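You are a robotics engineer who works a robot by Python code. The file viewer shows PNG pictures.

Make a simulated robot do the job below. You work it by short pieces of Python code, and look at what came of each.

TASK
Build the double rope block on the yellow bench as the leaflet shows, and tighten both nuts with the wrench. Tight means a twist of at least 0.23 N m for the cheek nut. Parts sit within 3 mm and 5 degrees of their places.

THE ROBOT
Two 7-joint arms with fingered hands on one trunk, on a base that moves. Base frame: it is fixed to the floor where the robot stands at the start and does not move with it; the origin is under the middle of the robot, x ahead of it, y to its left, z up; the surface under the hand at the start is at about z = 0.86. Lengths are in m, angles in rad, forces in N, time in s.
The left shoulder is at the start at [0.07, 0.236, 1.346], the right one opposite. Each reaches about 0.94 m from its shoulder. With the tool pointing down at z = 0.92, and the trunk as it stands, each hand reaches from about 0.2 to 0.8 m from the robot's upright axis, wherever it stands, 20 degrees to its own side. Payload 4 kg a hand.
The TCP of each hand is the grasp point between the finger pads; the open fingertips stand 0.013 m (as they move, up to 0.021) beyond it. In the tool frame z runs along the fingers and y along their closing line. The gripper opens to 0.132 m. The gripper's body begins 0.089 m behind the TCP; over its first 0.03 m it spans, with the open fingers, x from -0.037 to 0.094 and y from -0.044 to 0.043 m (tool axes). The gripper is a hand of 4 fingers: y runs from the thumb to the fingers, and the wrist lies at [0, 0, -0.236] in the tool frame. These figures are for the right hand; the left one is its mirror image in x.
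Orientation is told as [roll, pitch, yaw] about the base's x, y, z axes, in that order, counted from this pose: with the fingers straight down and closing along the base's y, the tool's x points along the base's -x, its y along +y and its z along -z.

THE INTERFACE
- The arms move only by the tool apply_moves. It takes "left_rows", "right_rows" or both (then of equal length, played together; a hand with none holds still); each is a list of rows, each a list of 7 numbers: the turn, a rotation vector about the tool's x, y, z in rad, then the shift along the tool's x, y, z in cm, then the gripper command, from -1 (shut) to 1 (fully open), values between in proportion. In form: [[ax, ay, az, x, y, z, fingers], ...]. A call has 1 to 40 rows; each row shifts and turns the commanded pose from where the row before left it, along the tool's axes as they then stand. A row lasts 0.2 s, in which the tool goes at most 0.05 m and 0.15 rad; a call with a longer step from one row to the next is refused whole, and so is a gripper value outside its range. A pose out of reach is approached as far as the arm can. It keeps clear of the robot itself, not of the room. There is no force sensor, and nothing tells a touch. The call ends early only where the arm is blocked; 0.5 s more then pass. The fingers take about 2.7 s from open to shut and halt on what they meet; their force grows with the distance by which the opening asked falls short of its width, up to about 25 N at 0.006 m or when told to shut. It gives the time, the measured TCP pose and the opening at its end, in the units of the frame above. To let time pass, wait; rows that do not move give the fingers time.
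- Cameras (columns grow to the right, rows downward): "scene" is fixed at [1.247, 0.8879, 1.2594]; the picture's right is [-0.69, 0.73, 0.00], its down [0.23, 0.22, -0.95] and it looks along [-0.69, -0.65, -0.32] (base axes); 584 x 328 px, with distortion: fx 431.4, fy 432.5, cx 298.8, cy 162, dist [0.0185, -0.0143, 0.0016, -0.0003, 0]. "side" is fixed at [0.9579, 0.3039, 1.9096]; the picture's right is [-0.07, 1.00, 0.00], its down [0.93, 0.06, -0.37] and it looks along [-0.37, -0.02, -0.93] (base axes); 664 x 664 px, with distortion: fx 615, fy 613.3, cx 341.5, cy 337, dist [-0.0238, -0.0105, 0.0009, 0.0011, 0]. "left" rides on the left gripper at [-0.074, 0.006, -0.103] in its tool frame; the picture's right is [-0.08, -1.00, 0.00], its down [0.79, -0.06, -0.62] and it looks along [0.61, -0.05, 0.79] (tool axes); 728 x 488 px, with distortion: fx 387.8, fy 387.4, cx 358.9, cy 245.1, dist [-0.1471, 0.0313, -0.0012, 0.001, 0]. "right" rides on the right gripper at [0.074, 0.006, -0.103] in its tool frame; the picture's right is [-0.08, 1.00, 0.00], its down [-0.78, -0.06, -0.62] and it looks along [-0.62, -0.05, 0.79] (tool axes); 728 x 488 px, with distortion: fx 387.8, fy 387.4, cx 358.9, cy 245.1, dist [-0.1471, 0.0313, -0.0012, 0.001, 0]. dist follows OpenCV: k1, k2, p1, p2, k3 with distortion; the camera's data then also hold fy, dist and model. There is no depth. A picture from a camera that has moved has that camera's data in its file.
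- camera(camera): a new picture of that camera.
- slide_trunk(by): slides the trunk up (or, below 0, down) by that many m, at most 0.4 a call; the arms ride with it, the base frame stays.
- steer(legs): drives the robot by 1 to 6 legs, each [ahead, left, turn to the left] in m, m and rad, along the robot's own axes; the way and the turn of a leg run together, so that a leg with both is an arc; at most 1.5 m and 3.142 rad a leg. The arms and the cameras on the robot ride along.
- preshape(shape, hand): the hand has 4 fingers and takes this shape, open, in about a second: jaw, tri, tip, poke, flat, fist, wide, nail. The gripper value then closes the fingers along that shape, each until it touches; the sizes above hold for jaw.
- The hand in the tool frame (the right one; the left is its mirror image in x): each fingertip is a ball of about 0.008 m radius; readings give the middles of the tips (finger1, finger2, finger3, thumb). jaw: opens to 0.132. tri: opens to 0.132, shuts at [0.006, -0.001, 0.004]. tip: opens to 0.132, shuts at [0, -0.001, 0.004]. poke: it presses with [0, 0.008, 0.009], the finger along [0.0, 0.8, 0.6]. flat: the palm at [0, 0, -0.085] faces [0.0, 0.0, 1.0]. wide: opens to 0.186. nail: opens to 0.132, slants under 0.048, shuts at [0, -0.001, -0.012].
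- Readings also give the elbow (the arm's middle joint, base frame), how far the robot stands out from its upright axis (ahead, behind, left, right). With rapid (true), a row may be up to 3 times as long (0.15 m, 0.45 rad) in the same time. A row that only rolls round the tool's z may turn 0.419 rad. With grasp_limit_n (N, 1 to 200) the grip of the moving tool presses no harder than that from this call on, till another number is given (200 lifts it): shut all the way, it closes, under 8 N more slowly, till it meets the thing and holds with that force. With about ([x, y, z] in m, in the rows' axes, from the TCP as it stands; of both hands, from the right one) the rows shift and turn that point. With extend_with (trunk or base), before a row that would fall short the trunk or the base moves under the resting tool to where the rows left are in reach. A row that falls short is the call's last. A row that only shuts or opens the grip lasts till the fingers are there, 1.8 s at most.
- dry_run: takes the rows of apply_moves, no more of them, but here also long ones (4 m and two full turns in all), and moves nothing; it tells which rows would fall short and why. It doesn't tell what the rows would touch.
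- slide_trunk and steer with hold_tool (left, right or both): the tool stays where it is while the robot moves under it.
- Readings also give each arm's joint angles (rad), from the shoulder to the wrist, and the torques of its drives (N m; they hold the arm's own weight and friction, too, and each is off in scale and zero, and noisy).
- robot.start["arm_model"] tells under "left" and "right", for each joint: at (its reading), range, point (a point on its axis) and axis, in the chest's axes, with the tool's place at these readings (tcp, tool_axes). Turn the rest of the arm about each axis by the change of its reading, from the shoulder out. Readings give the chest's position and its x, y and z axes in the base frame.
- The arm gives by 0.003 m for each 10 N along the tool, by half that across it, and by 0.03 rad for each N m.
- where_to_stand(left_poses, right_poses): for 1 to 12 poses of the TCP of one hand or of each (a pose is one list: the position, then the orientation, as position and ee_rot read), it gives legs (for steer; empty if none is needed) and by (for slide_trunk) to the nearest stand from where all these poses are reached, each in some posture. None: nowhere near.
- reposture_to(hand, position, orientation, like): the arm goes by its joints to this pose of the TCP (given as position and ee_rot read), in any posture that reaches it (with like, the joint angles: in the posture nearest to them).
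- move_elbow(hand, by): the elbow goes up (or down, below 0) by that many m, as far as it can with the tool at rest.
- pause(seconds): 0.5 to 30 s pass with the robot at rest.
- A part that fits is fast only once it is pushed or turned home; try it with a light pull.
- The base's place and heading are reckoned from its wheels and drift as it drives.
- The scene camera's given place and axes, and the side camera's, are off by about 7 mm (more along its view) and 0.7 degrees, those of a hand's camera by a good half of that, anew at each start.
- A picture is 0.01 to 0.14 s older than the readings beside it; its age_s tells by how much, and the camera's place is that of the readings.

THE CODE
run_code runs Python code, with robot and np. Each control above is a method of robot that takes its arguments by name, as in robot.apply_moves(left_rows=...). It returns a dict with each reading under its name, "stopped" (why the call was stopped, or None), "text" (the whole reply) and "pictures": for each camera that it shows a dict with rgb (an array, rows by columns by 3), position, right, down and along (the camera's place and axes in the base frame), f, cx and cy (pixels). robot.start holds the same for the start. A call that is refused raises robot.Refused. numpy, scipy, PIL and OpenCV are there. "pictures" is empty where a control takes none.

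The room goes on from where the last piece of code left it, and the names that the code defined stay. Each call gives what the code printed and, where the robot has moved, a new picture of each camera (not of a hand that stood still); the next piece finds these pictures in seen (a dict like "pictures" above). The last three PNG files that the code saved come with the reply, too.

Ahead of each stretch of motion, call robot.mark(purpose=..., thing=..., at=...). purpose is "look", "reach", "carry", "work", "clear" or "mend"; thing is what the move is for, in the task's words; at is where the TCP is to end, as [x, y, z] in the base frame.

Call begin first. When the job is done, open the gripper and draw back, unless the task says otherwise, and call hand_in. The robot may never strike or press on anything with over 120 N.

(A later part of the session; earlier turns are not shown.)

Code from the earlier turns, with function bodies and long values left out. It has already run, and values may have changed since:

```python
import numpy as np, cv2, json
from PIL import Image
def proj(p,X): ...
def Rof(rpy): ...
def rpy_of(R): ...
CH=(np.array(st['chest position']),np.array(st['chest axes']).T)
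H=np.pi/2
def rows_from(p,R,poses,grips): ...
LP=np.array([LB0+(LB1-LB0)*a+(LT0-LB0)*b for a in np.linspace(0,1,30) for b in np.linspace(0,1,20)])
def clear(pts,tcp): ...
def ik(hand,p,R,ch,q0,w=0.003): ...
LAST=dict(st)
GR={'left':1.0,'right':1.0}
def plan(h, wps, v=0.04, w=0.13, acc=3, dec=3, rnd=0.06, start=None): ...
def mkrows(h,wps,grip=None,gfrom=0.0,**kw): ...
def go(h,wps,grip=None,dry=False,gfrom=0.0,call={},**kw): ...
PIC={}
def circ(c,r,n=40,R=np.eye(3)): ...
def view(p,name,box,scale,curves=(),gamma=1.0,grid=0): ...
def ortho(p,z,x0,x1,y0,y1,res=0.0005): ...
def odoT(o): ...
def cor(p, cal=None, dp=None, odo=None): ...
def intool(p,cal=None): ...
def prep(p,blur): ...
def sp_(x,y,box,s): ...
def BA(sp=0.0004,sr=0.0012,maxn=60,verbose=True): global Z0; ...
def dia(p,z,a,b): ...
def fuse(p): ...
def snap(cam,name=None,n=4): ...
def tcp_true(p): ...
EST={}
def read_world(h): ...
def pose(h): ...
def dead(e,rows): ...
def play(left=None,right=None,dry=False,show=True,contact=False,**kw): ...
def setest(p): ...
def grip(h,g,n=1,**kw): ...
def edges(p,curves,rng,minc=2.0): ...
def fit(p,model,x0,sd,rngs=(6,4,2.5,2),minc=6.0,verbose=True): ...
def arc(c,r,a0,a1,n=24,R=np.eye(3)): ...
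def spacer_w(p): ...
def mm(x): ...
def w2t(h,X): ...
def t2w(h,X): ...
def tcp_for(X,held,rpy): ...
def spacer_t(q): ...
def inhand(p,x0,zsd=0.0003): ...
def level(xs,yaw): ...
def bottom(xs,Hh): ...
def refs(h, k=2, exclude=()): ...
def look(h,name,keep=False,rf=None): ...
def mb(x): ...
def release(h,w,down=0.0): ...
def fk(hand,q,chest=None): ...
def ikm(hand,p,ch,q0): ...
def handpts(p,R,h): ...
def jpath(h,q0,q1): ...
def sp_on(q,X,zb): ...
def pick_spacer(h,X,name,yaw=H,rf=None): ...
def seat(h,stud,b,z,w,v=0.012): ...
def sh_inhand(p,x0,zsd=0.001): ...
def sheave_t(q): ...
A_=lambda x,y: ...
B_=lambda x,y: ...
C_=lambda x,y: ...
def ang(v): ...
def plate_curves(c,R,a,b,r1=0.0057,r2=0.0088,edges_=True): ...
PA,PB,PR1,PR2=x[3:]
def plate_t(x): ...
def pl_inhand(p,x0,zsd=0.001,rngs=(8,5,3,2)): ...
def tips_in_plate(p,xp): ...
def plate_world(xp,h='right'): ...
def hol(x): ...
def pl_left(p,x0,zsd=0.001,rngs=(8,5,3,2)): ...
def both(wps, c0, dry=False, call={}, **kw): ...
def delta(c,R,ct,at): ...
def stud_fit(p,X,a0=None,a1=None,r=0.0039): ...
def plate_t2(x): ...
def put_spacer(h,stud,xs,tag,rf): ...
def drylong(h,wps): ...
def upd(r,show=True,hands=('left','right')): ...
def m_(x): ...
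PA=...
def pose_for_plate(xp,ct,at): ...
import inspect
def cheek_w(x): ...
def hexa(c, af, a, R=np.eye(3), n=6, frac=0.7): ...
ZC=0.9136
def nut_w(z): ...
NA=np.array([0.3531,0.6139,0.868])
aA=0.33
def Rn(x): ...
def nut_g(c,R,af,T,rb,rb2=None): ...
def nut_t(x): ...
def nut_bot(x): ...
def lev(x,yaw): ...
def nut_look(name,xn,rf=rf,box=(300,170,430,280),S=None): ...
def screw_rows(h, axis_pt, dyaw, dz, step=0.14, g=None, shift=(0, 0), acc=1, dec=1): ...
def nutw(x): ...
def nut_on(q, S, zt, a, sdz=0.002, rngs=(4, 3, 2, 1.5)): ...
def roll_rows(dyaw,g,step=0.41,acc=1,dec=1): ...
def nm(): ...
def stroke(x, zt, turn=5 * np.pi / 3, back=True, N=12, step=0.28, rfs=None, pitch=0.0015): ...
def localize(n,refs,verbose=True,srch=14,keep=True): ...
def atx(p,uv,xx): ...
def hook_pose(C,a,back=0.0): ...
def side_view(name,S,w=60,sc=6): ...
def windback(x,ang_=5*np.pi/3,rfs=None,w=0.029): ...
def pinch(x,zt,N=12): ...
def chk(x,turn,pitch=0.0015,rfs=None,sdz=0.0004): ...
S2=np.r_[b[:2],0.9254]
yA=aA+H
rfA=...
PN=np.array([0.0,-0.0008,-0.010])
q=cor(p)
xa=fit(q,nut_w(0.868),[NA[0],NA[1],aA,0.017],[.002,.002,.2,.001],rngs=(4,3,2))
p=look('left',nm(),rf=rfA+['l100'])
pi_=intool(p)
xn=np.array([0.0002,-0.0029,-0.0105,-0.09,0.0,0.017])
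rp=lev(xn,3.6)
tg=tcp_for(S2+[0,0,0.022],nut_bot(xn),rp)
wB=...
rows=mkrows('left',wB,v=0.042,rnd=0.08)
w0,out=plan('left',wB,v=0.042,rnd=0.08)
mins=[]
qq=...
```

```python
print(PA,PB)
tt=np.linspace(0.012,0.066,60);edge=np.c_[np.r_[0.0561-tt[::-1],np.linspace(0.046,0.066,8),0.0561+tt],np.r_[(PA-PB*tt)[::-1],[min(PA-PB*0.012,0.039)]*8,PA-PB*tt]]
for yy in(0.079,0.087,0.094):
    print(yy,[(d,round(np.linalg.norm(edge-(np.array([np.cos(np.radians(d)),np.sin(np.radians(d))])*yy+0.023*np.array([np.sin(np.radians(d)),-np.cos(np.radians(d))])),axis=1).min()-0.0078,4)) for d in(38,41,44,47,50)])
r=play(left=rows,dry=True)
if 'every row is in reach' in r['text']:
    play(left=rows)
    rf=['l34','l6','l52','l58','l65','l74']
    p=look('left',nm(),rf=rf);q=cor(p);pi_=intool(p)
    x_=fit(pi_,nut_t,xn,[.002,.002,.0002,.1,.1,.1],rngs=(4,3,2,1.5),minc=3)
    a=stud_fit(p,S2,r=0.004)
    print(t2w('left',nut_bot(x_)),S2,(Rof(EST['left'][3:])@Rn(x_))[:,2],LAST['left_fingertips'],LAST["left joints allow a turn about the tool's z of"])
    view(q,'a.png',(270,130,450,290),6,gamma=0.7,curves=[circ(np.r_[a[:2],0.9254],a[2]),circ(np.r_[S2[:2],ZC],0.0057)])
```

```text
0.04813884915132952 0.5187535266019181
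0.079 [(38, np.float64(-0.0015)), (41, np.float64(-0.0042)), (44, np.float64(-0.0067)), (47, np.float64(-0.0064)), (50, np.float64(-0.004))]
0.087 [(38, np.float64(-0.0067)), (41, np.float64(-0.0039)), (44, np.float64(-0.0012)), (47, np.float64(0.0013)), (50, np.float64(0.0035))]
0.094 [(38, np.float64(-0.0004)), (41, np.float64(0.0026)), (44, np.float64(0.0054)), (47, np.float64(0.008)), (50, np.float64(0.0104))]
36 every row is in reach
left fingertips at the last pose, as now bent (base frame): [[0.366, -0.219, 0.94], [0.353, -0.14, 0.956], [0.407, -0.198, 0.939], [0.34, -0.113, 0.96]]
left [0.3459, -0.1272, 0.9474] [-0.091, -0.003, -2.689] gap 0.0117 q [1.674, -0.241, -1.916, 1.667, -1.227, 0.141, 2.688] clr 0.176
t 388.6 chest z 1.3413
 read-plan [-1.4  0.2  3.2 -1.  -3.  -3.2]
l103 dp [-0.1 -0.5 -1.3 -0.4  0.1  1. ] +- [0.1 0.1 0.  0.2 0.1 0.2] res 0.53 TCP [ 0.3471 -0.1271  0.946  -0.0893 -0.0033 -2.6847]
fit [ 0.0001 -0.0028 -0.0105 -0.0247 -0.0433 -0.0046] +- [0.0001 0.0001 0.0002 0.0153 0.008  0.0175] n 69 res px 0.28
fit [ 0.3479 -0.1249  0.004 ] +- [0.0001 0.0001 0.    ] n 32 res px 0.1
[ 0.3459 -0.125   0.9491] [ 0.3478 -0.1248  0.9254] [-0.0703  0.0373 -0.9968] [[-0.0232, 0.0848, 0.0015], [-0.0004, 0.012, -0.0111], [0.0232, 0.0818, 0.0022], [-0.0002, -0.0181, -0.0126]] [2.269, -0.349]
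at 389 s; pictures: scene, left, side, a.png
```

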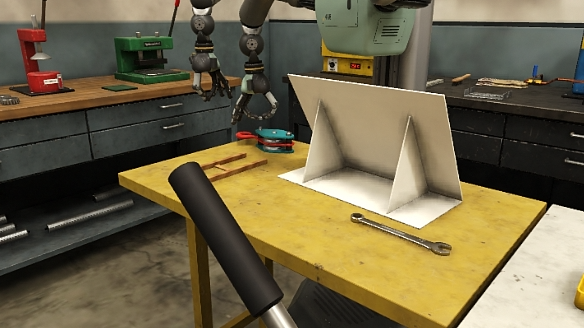

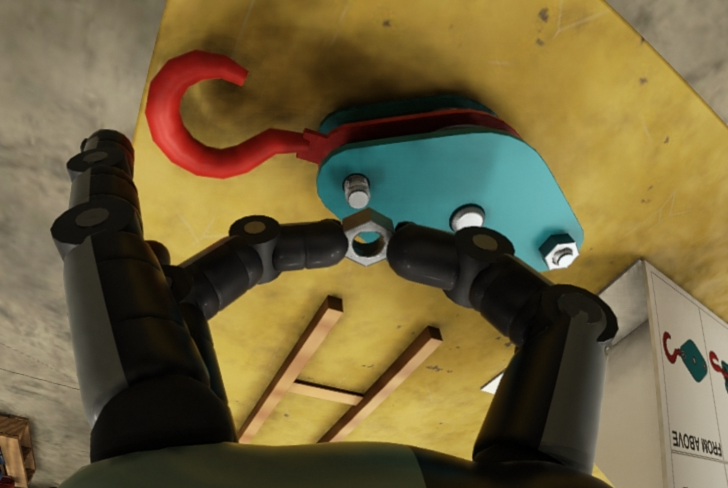

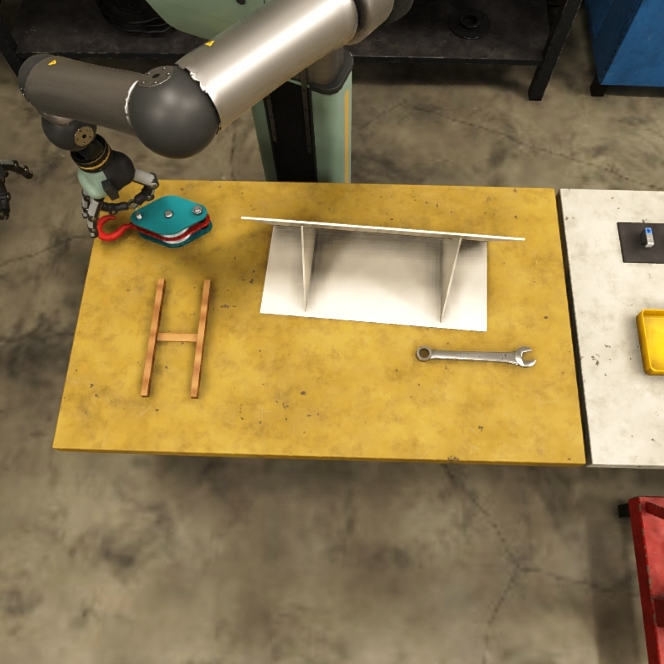

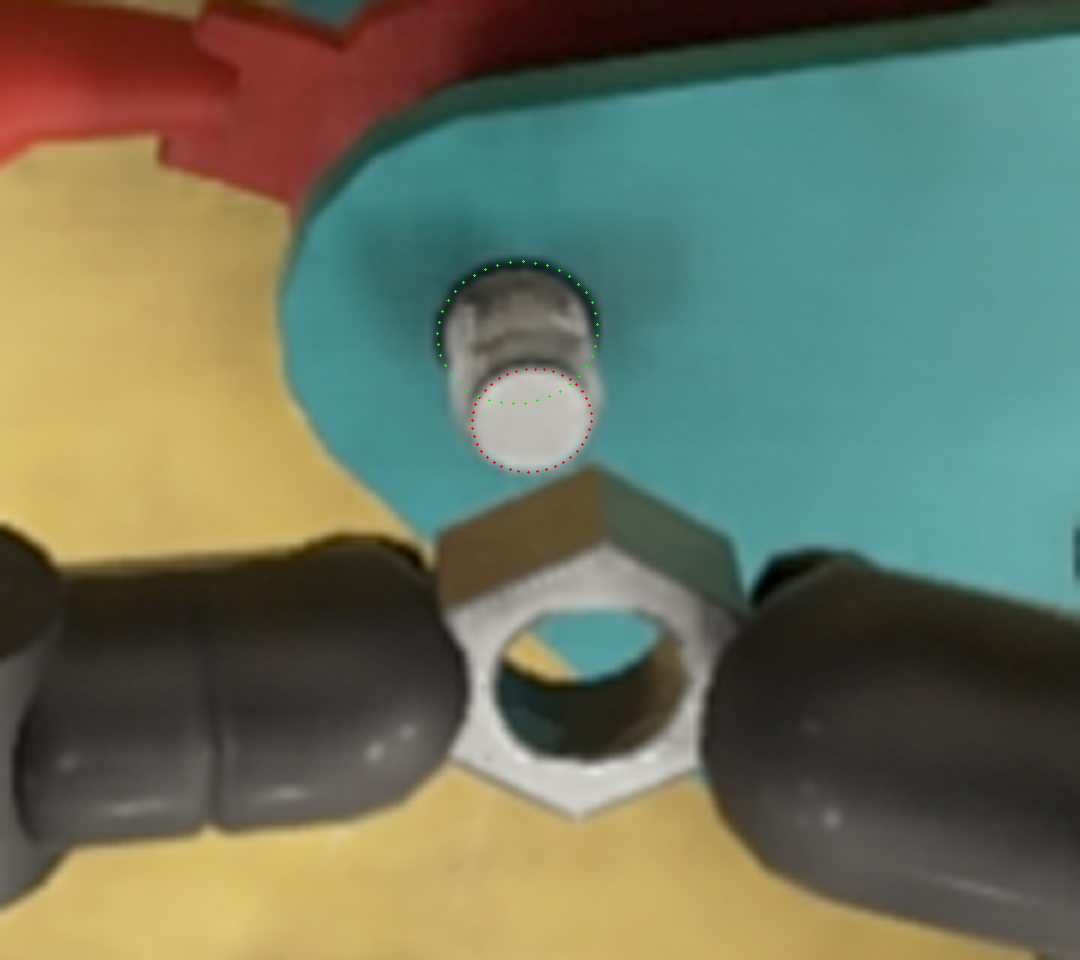

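```python
S2=np.array([0.3479,-0.1249,0.9254])
xn=np.array([0.0002,-0.0029,-0.0105,-0.088,-0.005,0.015])
drylong('left',[tcp_for(S2,nut_bot(xn),lev(xn,y)) for y in(3.6,3.0,2.4,1.8,1.4,1.17)])
e=EST['left'].copy();rp=lev(xn,3.6)
tg=tcp_for(S2+[0,0,0.003],nut_bot(xn),rp);print(tg,e);tg[:2]=e[:2]+0.8*(tg[:2]-e[:2])
go('left',[tg],v=0.008,acc=1,dec=2)
x_=nut_look(nm(),xn,rf=rf,S=S2);print(t2w('left',nut_bot(xn)),S2)
```

```text
every row is in reach
left fingertips at the last pose, as now bent (base frame): [[0.278, -0.071, 0.914], [0.335, -0.121, 0.932], [0.263, -0.115, 0.913], [0.362, -0.132, 0.937]]
[ 0.3486 -0.1267  0.9252 -0.088   0.005   3.6   ] [ 0.3471 -0.1271  0.946  -0.0893 -0.0033 -2.6847]
left [0.3477, -0.1283, 0.9265] [-0.084, 0.007, -2.688] gap 0.0095 q [1.637, -0.26, -1.955, 1.632, -1.211, 0.11, 2.672] clr 0.165
t 390.0 chest z 1.3413
 read-plan [ 0.5 -0.7  1.3  4.   2.  -2.2]
l104 dp [ 0.2 -0.9 -0.7  1.4 -0.4 -0. ] +- [0.1 0.1 0.1 0.2 0.2 0.2] res 0.59 TCP [ 0.3491 -0.1281  0.9253 -0.0863  0.0078 -2.6853]
fit [ 0.0008 -0.0028 -0.0105 -0.0269 -0.0046 -0.0563] +- [0.0002 0.0001 0.0002 0.0252 0.0111 0.0306] n 33 res px 0.26
nut bottom [ 0.3487 -0.1257  0.9285] axis [-0.0233  0.0547 -0.9982] [[-0.023, 0.0848, 0.0005], [0.0003, 0.0108, -0.0096], [0.0232, 0.0818, 0.0022], [-0.0002, -0.0181, -0.0126]]
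[ 0.3483 -0.1262  0.9285] [ 0.3479 -0.1249  0.9254]
at 390 s; pictures: scene, left, side, a.png
```

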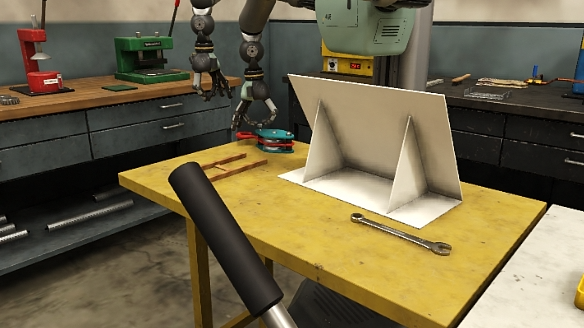

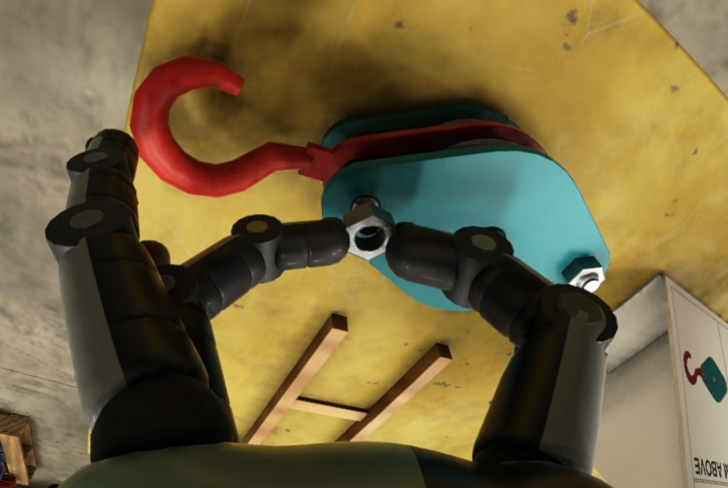

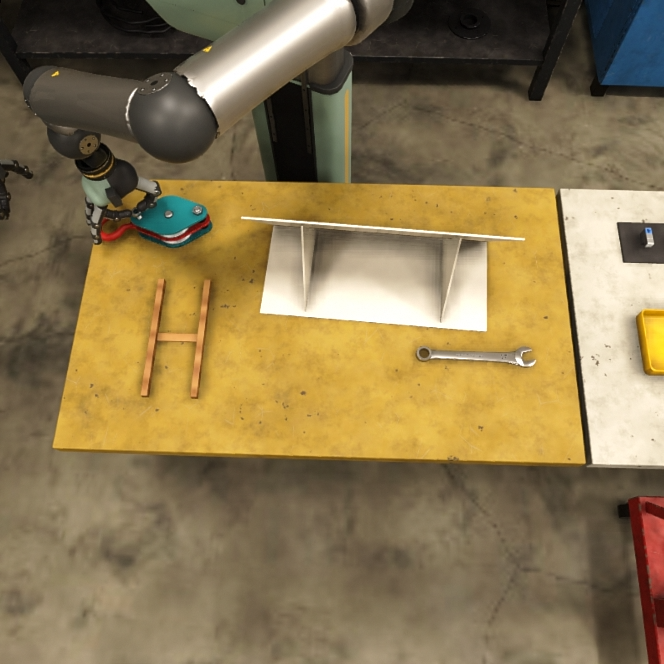

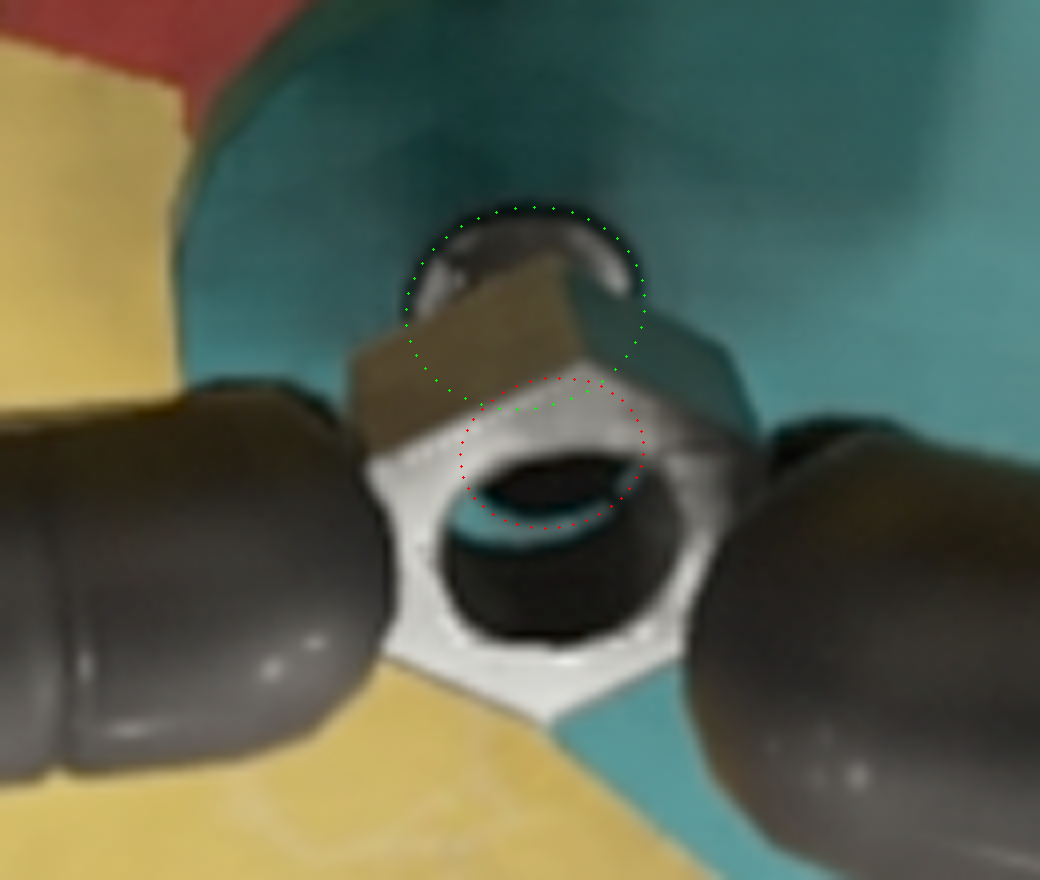

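```python
p=PIC['l104'];pi_=intool(p);q=cor(p)
ims=[]
for x0,sd in(([0.0,-0.0032,-0.008,-0.18,0,0.0],[.0004,.002,.002,.2,.2,.2]),([-0.001,-0.0032,-0.009,-0.18,0,0.0],[.002,.002,.002,.2,.2,.2])):
    x_=fit(pi_,nut_t,x0,sd,rngs=(4,3,2,1.5),minc=3)
    print(t2w('left',nut_bot(x_)),(Rof(EST['left'][3:])@Rn(x_))[:,2])
    ims.append(view(pi_,None,(320,190,420,280),8,gamma=0.6,curves=nut_t(x_)))
Image.fromarray(np.hstack(ims)).save('a.png')
pr=snap('right','r36');qr=cor(pr);u=proj(qr,S2).astype(int)
Image.fromarray(np.ascontiguousarray(view(qr,None,(u[0]-50,u[1]-40,u[0]+50,u[1]+50),9,gamma=0.6)[::-1,::-1])).save('b.png')
```

```text
fit [-0.0001 -0.0035 -0.0074 -0.1311 -0.0448 -0.0102] +- [0.0003 0.0001 0.0004 0.0165 0.0093 0.0187] n 67 res px 0.22
[ 0.3476 -0.126   0.9255] [-0.0133 -0.0564 -0.9983]
fit [-0.0006 -0.0035 -0.0082 -0.1496 -0.0463 -0.0322] +- [0.0004 0.0001 0.0006 0.018  0.011  0.0231] n 66 res px 0.28
[ 0.3472 -0.1265  0.9263] [-0.0066 -0.0737 -0.9973]
at 390 s; pictures: a.png, b.png
```

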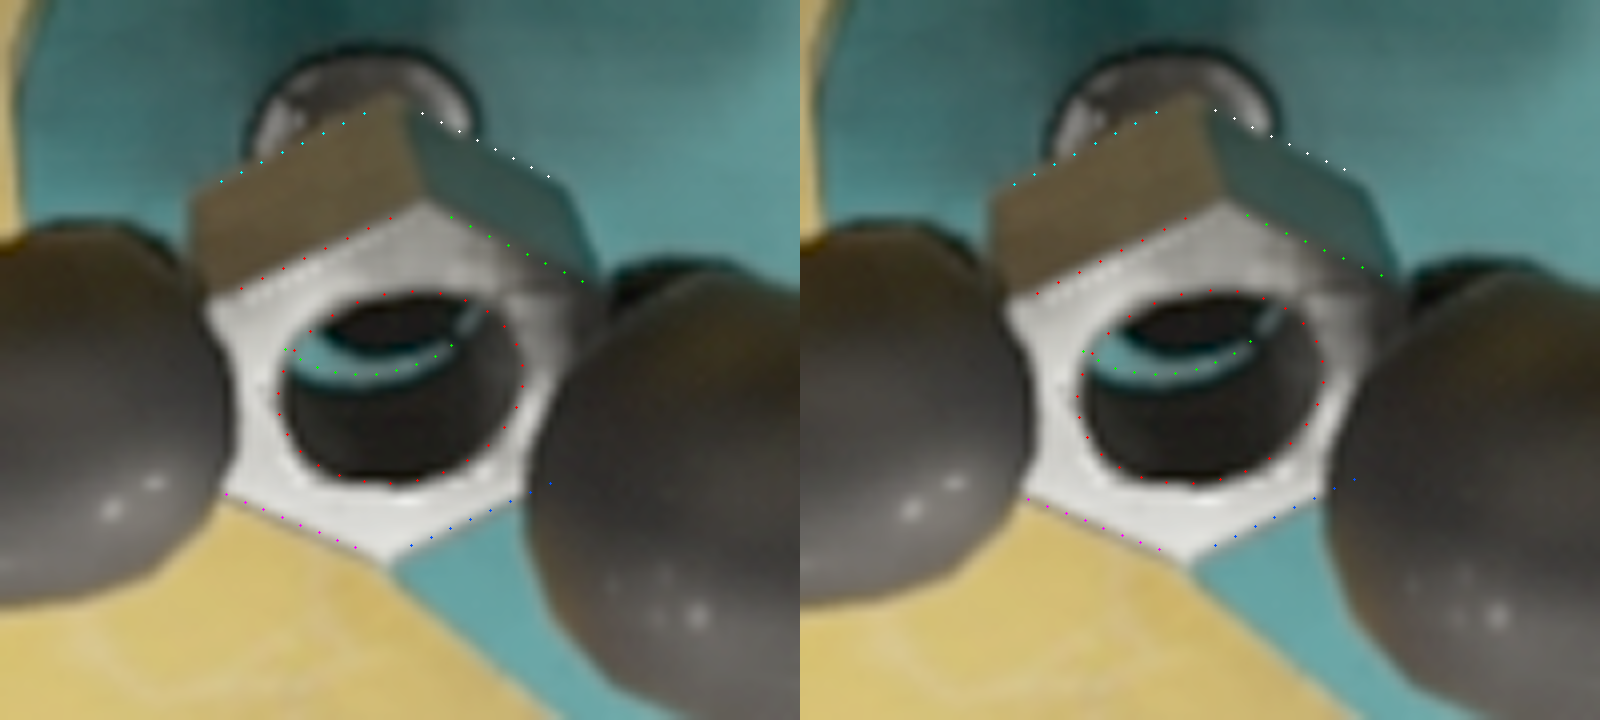

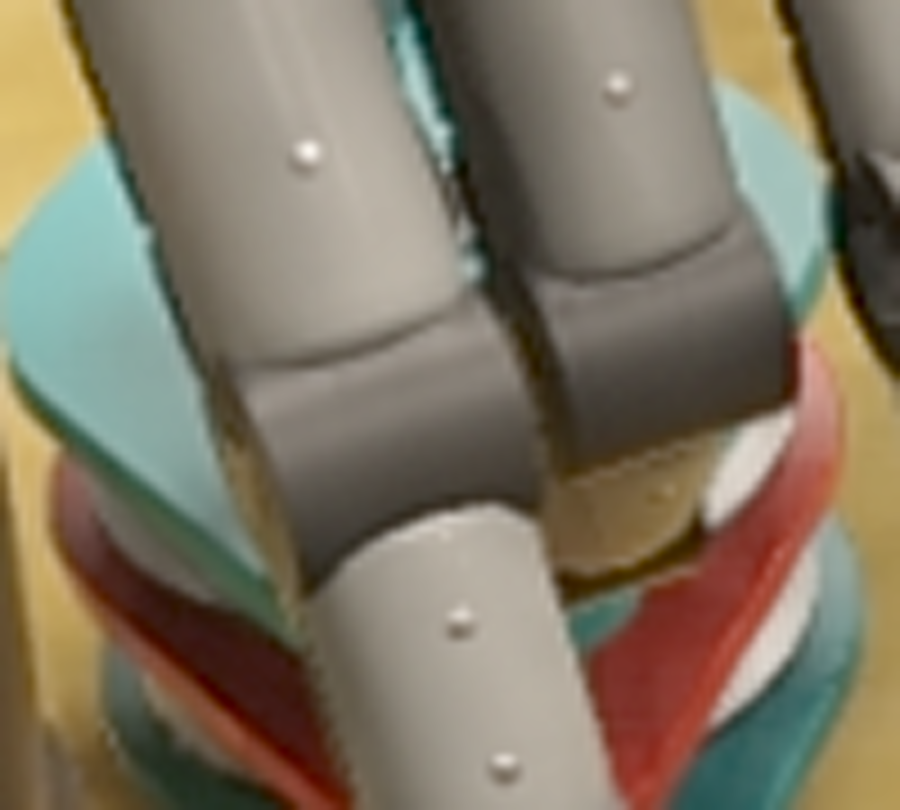

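```python
xn=np.array([-0.0003,-0.0035,-0.0078,-0.135,-0.02,-0.01])
e=EST['left'].copy();rp=e[3:].copy();rp[0]=-0.11;rp[1]=0.012
nb=t2w('left',nut_bot(xn));print(nb)
tg=tcp_for(np.r_[nb[:2]+np.array([0.0003,0.0011]),nb[2]],nut_bot(xn),rp);print(tg,e)
p0,R0=e[:3],Rof(e[3:]);ps=[(tg[:3]-[0,0,d],Rof(rp)) for d in(0,0.0012,0.0027,0.0042)]
play(left=rows_from(p0,R0,ps,[-1.0]*4))
p=look('left',nm(),rf=rf);q=cor(p);pi_=intool(p)
x_=fit(pi_,nut_t,xn,[.0005,.002,.002,.2,.2,.2],rngs=(4,3,2,1.5),minc=3)
print(t2w('left',nut_bot(x_)),(Rof(EST['left'][3:])@Rn(x_))[:,2],LAST['left_fingertips'],LAST['left_joint torques'])
Image.fromarray(np.hstack([view(pi_,None,(320,190,420,280),8,gamma=0.6,curves=nut_t(x_)),view(q,None,(320,190,420,280),8,gamma=0.6,curves=[circ(S2,0.0041),circ(np.r_[S2[:2],ZC],0.0057)])])).save('a.png')
```

```text
[ 0.3476 -0.1261  0.9259]
[ 0.3494 -0.127   0.9253 -0.11    0.012  -2.6853] [ 0.3491 -0.1281  0.9253 -0.0863  0.0078 -2.6853]
Traceback (most recent call last):
  File "code140", line 6, in <module>
    play(left=rows_from(p0,R0,ps,[-1.0]*4))
    ~~~~^^^^^^^^^^^^^^^^^^^^^^^^^^^^^^^^^^^
  File "code16", line 15, in play
    r=_play(left,right,show=show,**kw)
  File "code7", line 51, in play
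    r=robot.apply_moves(**{h+'_rows':x[i:i+40] for h,x in R_.items()},**kw)
Refused: row 1 steps farther than a row can; nothing moved
at 390 s; pictures: scene, side
```

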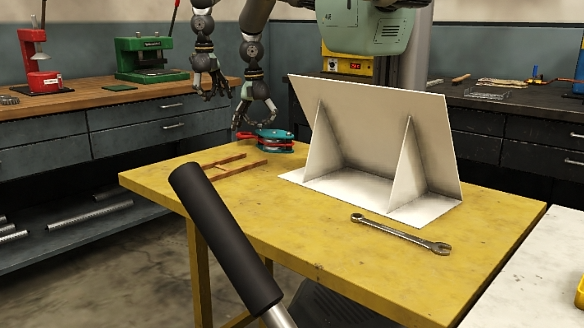

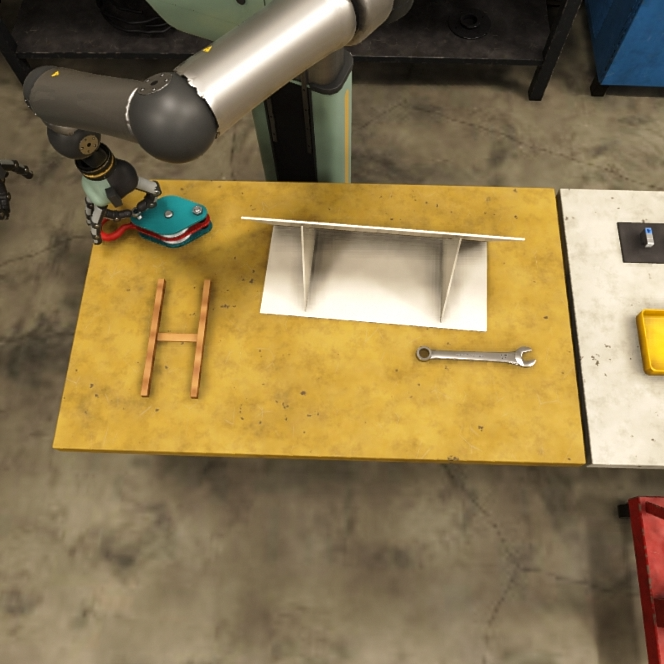

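```python
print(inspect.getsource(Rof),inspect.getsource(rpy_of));print(R0)
R0=np.diag([-1.,1.,-1.])
print(Rof([0,0,0]),rpy_of(Rof(EST['left'][3:])),EST['left'],GR)
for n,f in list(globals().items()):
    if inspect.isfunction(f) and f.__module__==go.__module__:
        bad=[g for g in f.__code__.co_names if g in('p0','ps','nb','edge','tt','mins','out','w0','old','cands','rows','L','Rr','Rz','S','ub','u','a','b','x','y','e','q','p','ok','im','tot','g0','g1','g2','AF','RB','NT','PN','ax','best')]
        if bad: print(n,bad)
```

```text
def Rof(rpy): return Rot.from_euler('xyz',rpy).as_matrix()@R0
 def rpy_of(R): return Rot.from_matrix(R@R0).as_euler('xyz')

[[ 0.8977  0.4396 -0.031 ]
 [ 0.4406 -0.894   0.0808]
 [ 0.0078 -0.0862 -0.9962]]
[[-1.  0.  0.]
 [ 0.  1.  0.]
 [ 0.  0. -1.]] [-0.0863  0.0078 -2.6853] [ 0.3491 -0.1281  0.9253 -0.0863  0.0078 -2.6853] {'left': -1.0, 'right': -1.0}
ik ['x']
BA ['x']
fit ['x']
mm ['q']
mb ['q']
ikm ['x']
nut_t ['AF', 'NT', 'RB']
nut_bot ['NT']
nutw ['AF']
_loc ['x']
at 390 s; pictures: none, as the robot has not moved
```

```python
e=EST['left'].copy();rp=e[3:].copy();rp[0]=-0.11;rp[1]=0.012
nb=t2w('left',nut_bot(xn));print(nb)
tg=tcp_for(np.r_[nb[:2]+np.array([0.0003,0.0011]),nb[2]],nut_bot(xn),rp);print(tg,e)
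ps=[(tg[:3]-[0,0,d],Rof(rp)) for d in(0,0.0012,0.0027,0.0042)]
rows=rows_from(e[:3],Rof(e[3:]),ps,[-1.0]*4);print(np.round(rows,3))
play(left=rows)
p=look('left',nm(),rf=rf);q=cor(p);pi_=intool(p)
x_=fit(pi_,nut_t,xn,[.0005,.002,.002,.2,.2,.2],rngs=(4,3,2,1.5),minc=3)
print(t2w('left',nut_bot(x_)),(Rof(EST['left'][3:])@Rn(x_))[:,2],LAST['left_fingertips'],LAST['left_joint torques'])
Image.fromarray(np.hstack([view(pi_,None,(320,190,420,280),8,gamma=0.6,curves=nut_t(x_)),view(q,None,(320,190,420,280),8,gamma=0.6,curves=[circ(S2,0.0041),circ(np.r_[S2[:2],ZC],0.0057)])])).save('a.png')
```

```text
[ 0.3476 -0.1261  0.9259]
[ 0.3494 -0.127   0.9253 -0.11    0.012  -2.6853] [ 0.3491 -0.1281  0.9253 -0.0863  0.0078 -2.6853]
[[ 0.024  0.004 -0.     0.076 -0.086  0.014 -1.   ]
 [ 0.     0.     0.    -0.001  0.013  0.119 -1.   ]
 [ 0.     0.     0.    -0.002  0.016  0.149 -1.   ]
 [ 0.     0.     0.    -0.002  0.016  0.149 -1.   ]]
left [0.3492, -0.1271, 0.9222] [-0.106, 0.009, -2.689] gap 0.0094 q [1.628, -0.271, -1.963, 1.604, -1.218, 0.129, 2.655] clr 0.163
t 391.0 chest z 1.3414
 read-plan [ 0.9  0.6  1.1  4.  -3.  -1.1]
l105 dp [-0.5 -0.5 -1.3  2.  -1.   0.5] +- [0.1 0.1 0.1 0.2 0.2 0.2] res 0.6 TCP [ 0.3497 -0.1269  0.9216 -0.1074  0.0106 -2.6853]
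fit [-0.0006 -0.0033 -0.0072 -0.083  -0.056   0.0054] +- [0.0004 0.0001 0.0005 0.0158 0.0097 0.0211] n 67 res px 0.27
[ 0.3477 -0.1249  0.9216] [-0.0514  0.0019 -0.9987] [[-0.0232, 0.083, 0.0025], [0.0003, 0.0108, -0.0096], [0.0232, 0.0818, 0.0022], [-0.0002, -0.0181, -0.0126]] [15.19, 1.92, 6.92, -0.29, -0.04, -0.4, -0.13]
at 391 s; pictures: scene, left, side, a.png
```

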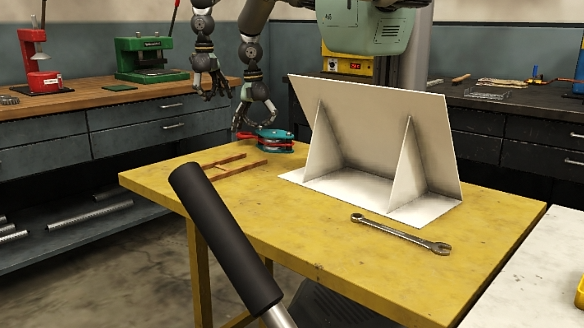

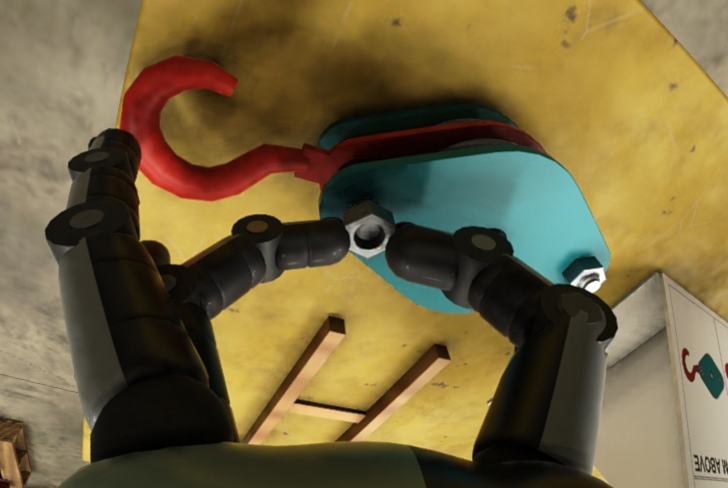

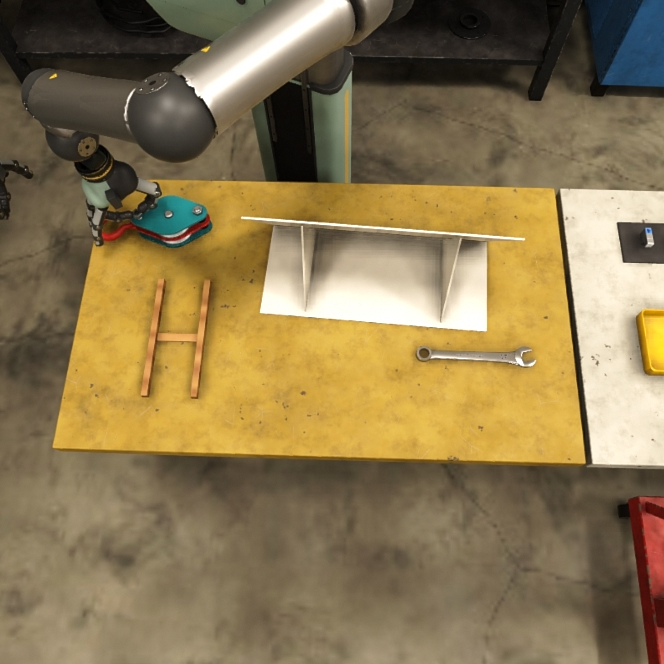

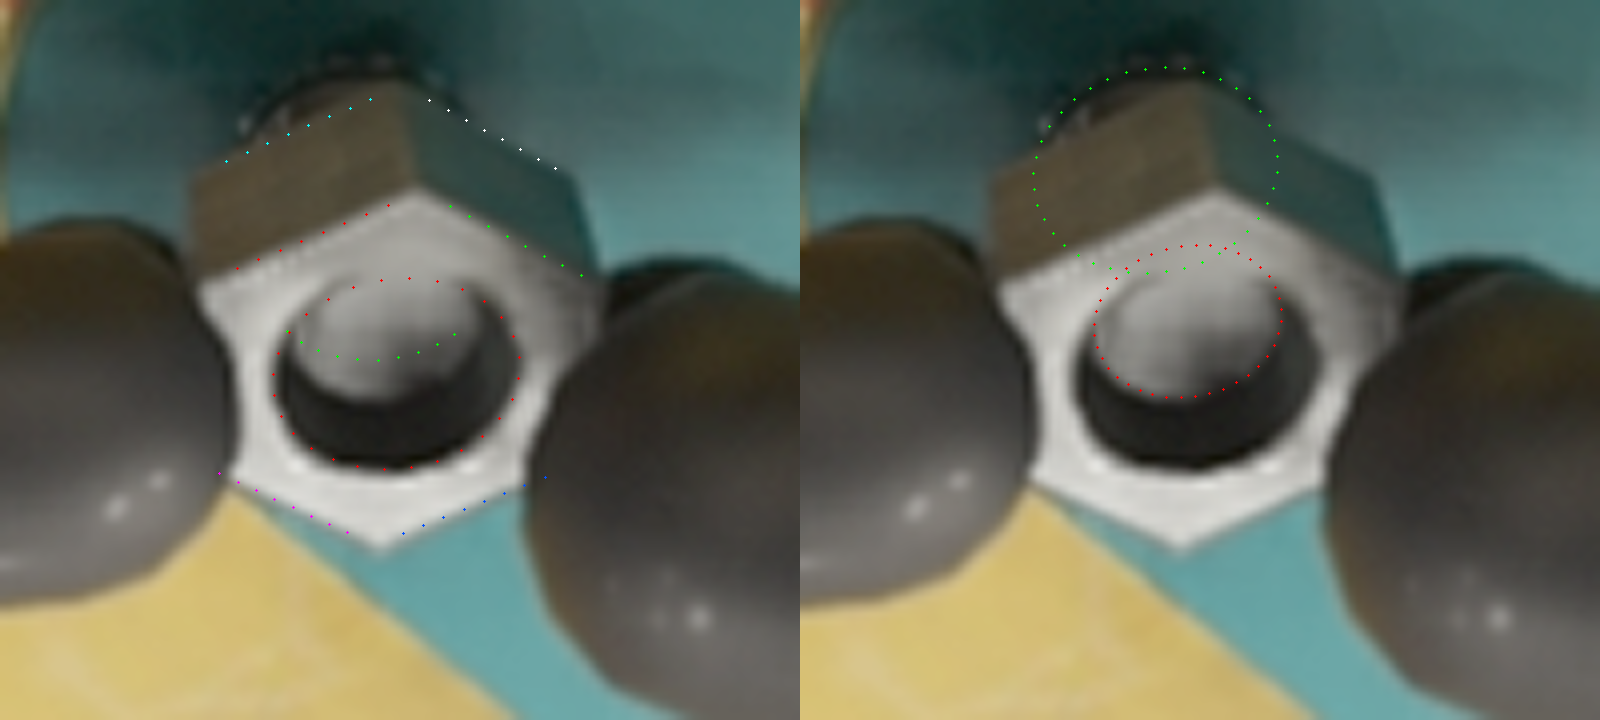

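```python
robot.mark(purpose='work',thing='second cheek nut',at=[0.348,-0.125,0.92])
ctr=0.5*(t2w('left',0.5*(nut_bot(x_)+x_[:3]))+S2);print(ctr)
rows=[[0,0,0,0,0.012,0.11,-1.0]]+screw_rows('left',ctr,-2.38,0.0008,shift=0.5*(S2-ctr)[:2],step=0.14)
play(left=rows)
p=look('left',nm(),rf=rf);q=cor(p);pi_=intool(p)
x2,cv=nut_on(q,S2,0.9287,EST['left'][5]+H,sdz=0.001);print(w2t('left',x2[:3]),LAST['left_fingertips'],LAST['left_joint torques'])
view(q,'a.png',(300,170,440,290),7,gamma=0.6,curves=cv)
```

```text
[ 0.3479 -0.1249  0.9254]
left [0.3433, -0.1248, 0.922] [-0.107, 0.008, 1.22] gap 0.0111 q [1.658, -0.255, -1.99, 1.801, -1.162, -0.117, 0.45] clr 0.167
t 395.3 chest z 1.3408
 read-plan [-0.8  0.7  2.3  0.4 -2.6  4.7]
l106 dp [ 0.4  0.1 -0.7  0.1  0.7 -0.3] +- [0.1 0.1 0.1 0.6 0.5 0.3] res 0.31 TCP [ 0.3445 -0.1244  0.9213 -0.1062  0.008   1.2224]
fit [ 0.3478 -0.1251  0.9281  2.7911] +- [0.0001 0.0001 0.0001 0.0242] n 43 res px 0.23
[-0.0003 -0.0041 -0.0064] [[-0.0225, 0.0817, 0.0009], [-0.0005, 0.01, -0.0121], [0.0232, 0.0818, 0.0022], [0.0002, -0.0196, -0.013]] [13.73, 1.72, 6.93, 0.98, 0.05, 0.37, -0.06]
at 395 s; pictures: scene, left, side, a.png
```

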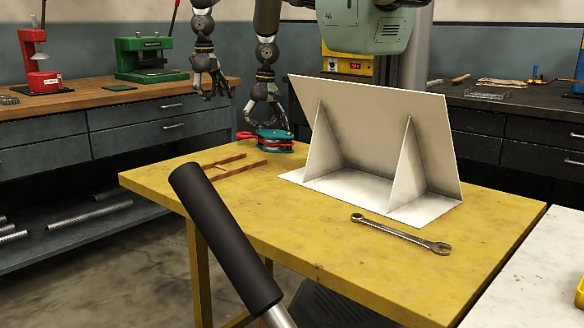

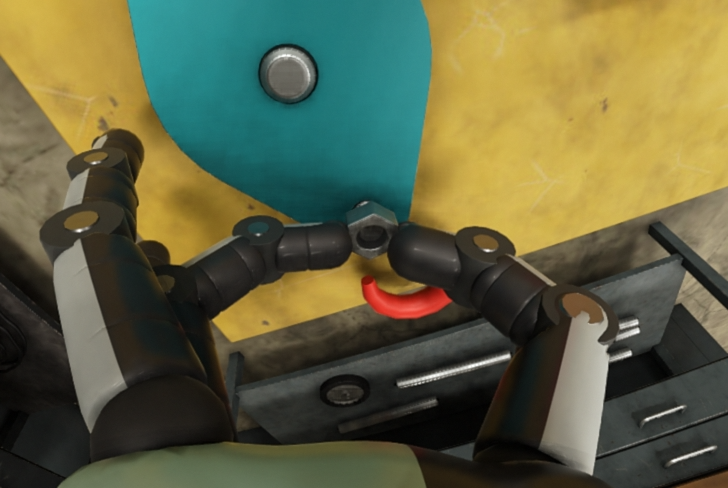

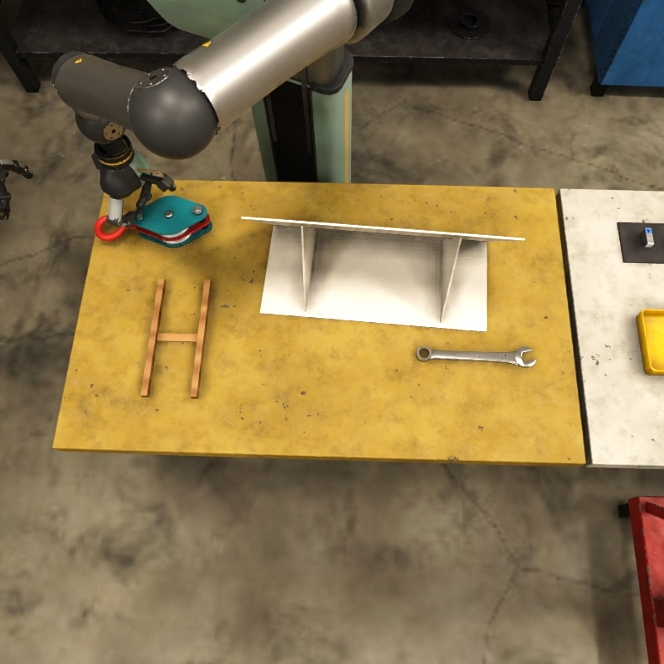

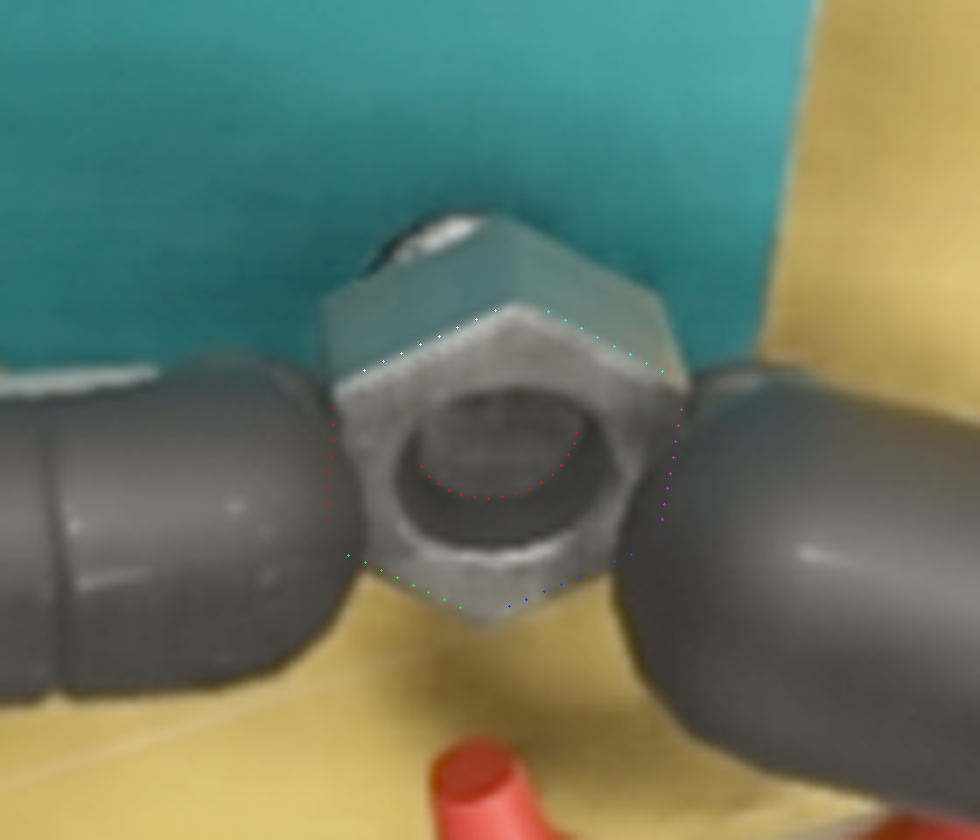

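```python
ims=[]
for n in['l16','l26','l31','l32','l100','l53']:
    im=ortho(cor(PIC[n]),0.8665,0.535,0.600,0.395,0.645,0.00016)
    ims.append(im[:400,:1560].copy())
for im in ims:
    for k in range(0,26): cv2.line(im,(int((0.005+k*0.01)/0.00016),0),(int((0.005+k*0.01)/0.00016),10),(0,0,255),1)
    for k in range(0,7): cv2.line(im,(0,int((0.005+k*0.01)/0.00016)),(10,int((0.005+k*0.01)/0.00016)),(0,0,255),1)
Image.fromarray(np.vstack(ims[:3])).save('a.png');Image.fromarray(np.vstack(ims[3:])).save('b.png')
for n in['l16','l26','l31','l32','l100','l53']: print(n,cor(PIC[n])['position'].round(3))
```

```text
l16 [0.68  0.481 1.083]
l26 [0.681 0.482 1.021]
l31 [0.625 0.676 1.114]
l32 [0.464 0.707 1.016]
l100 [0.324 0.69  1.009]
l53 [0.694 0.539 1.023]
at 395 s; pictures: a.png, b.png
```

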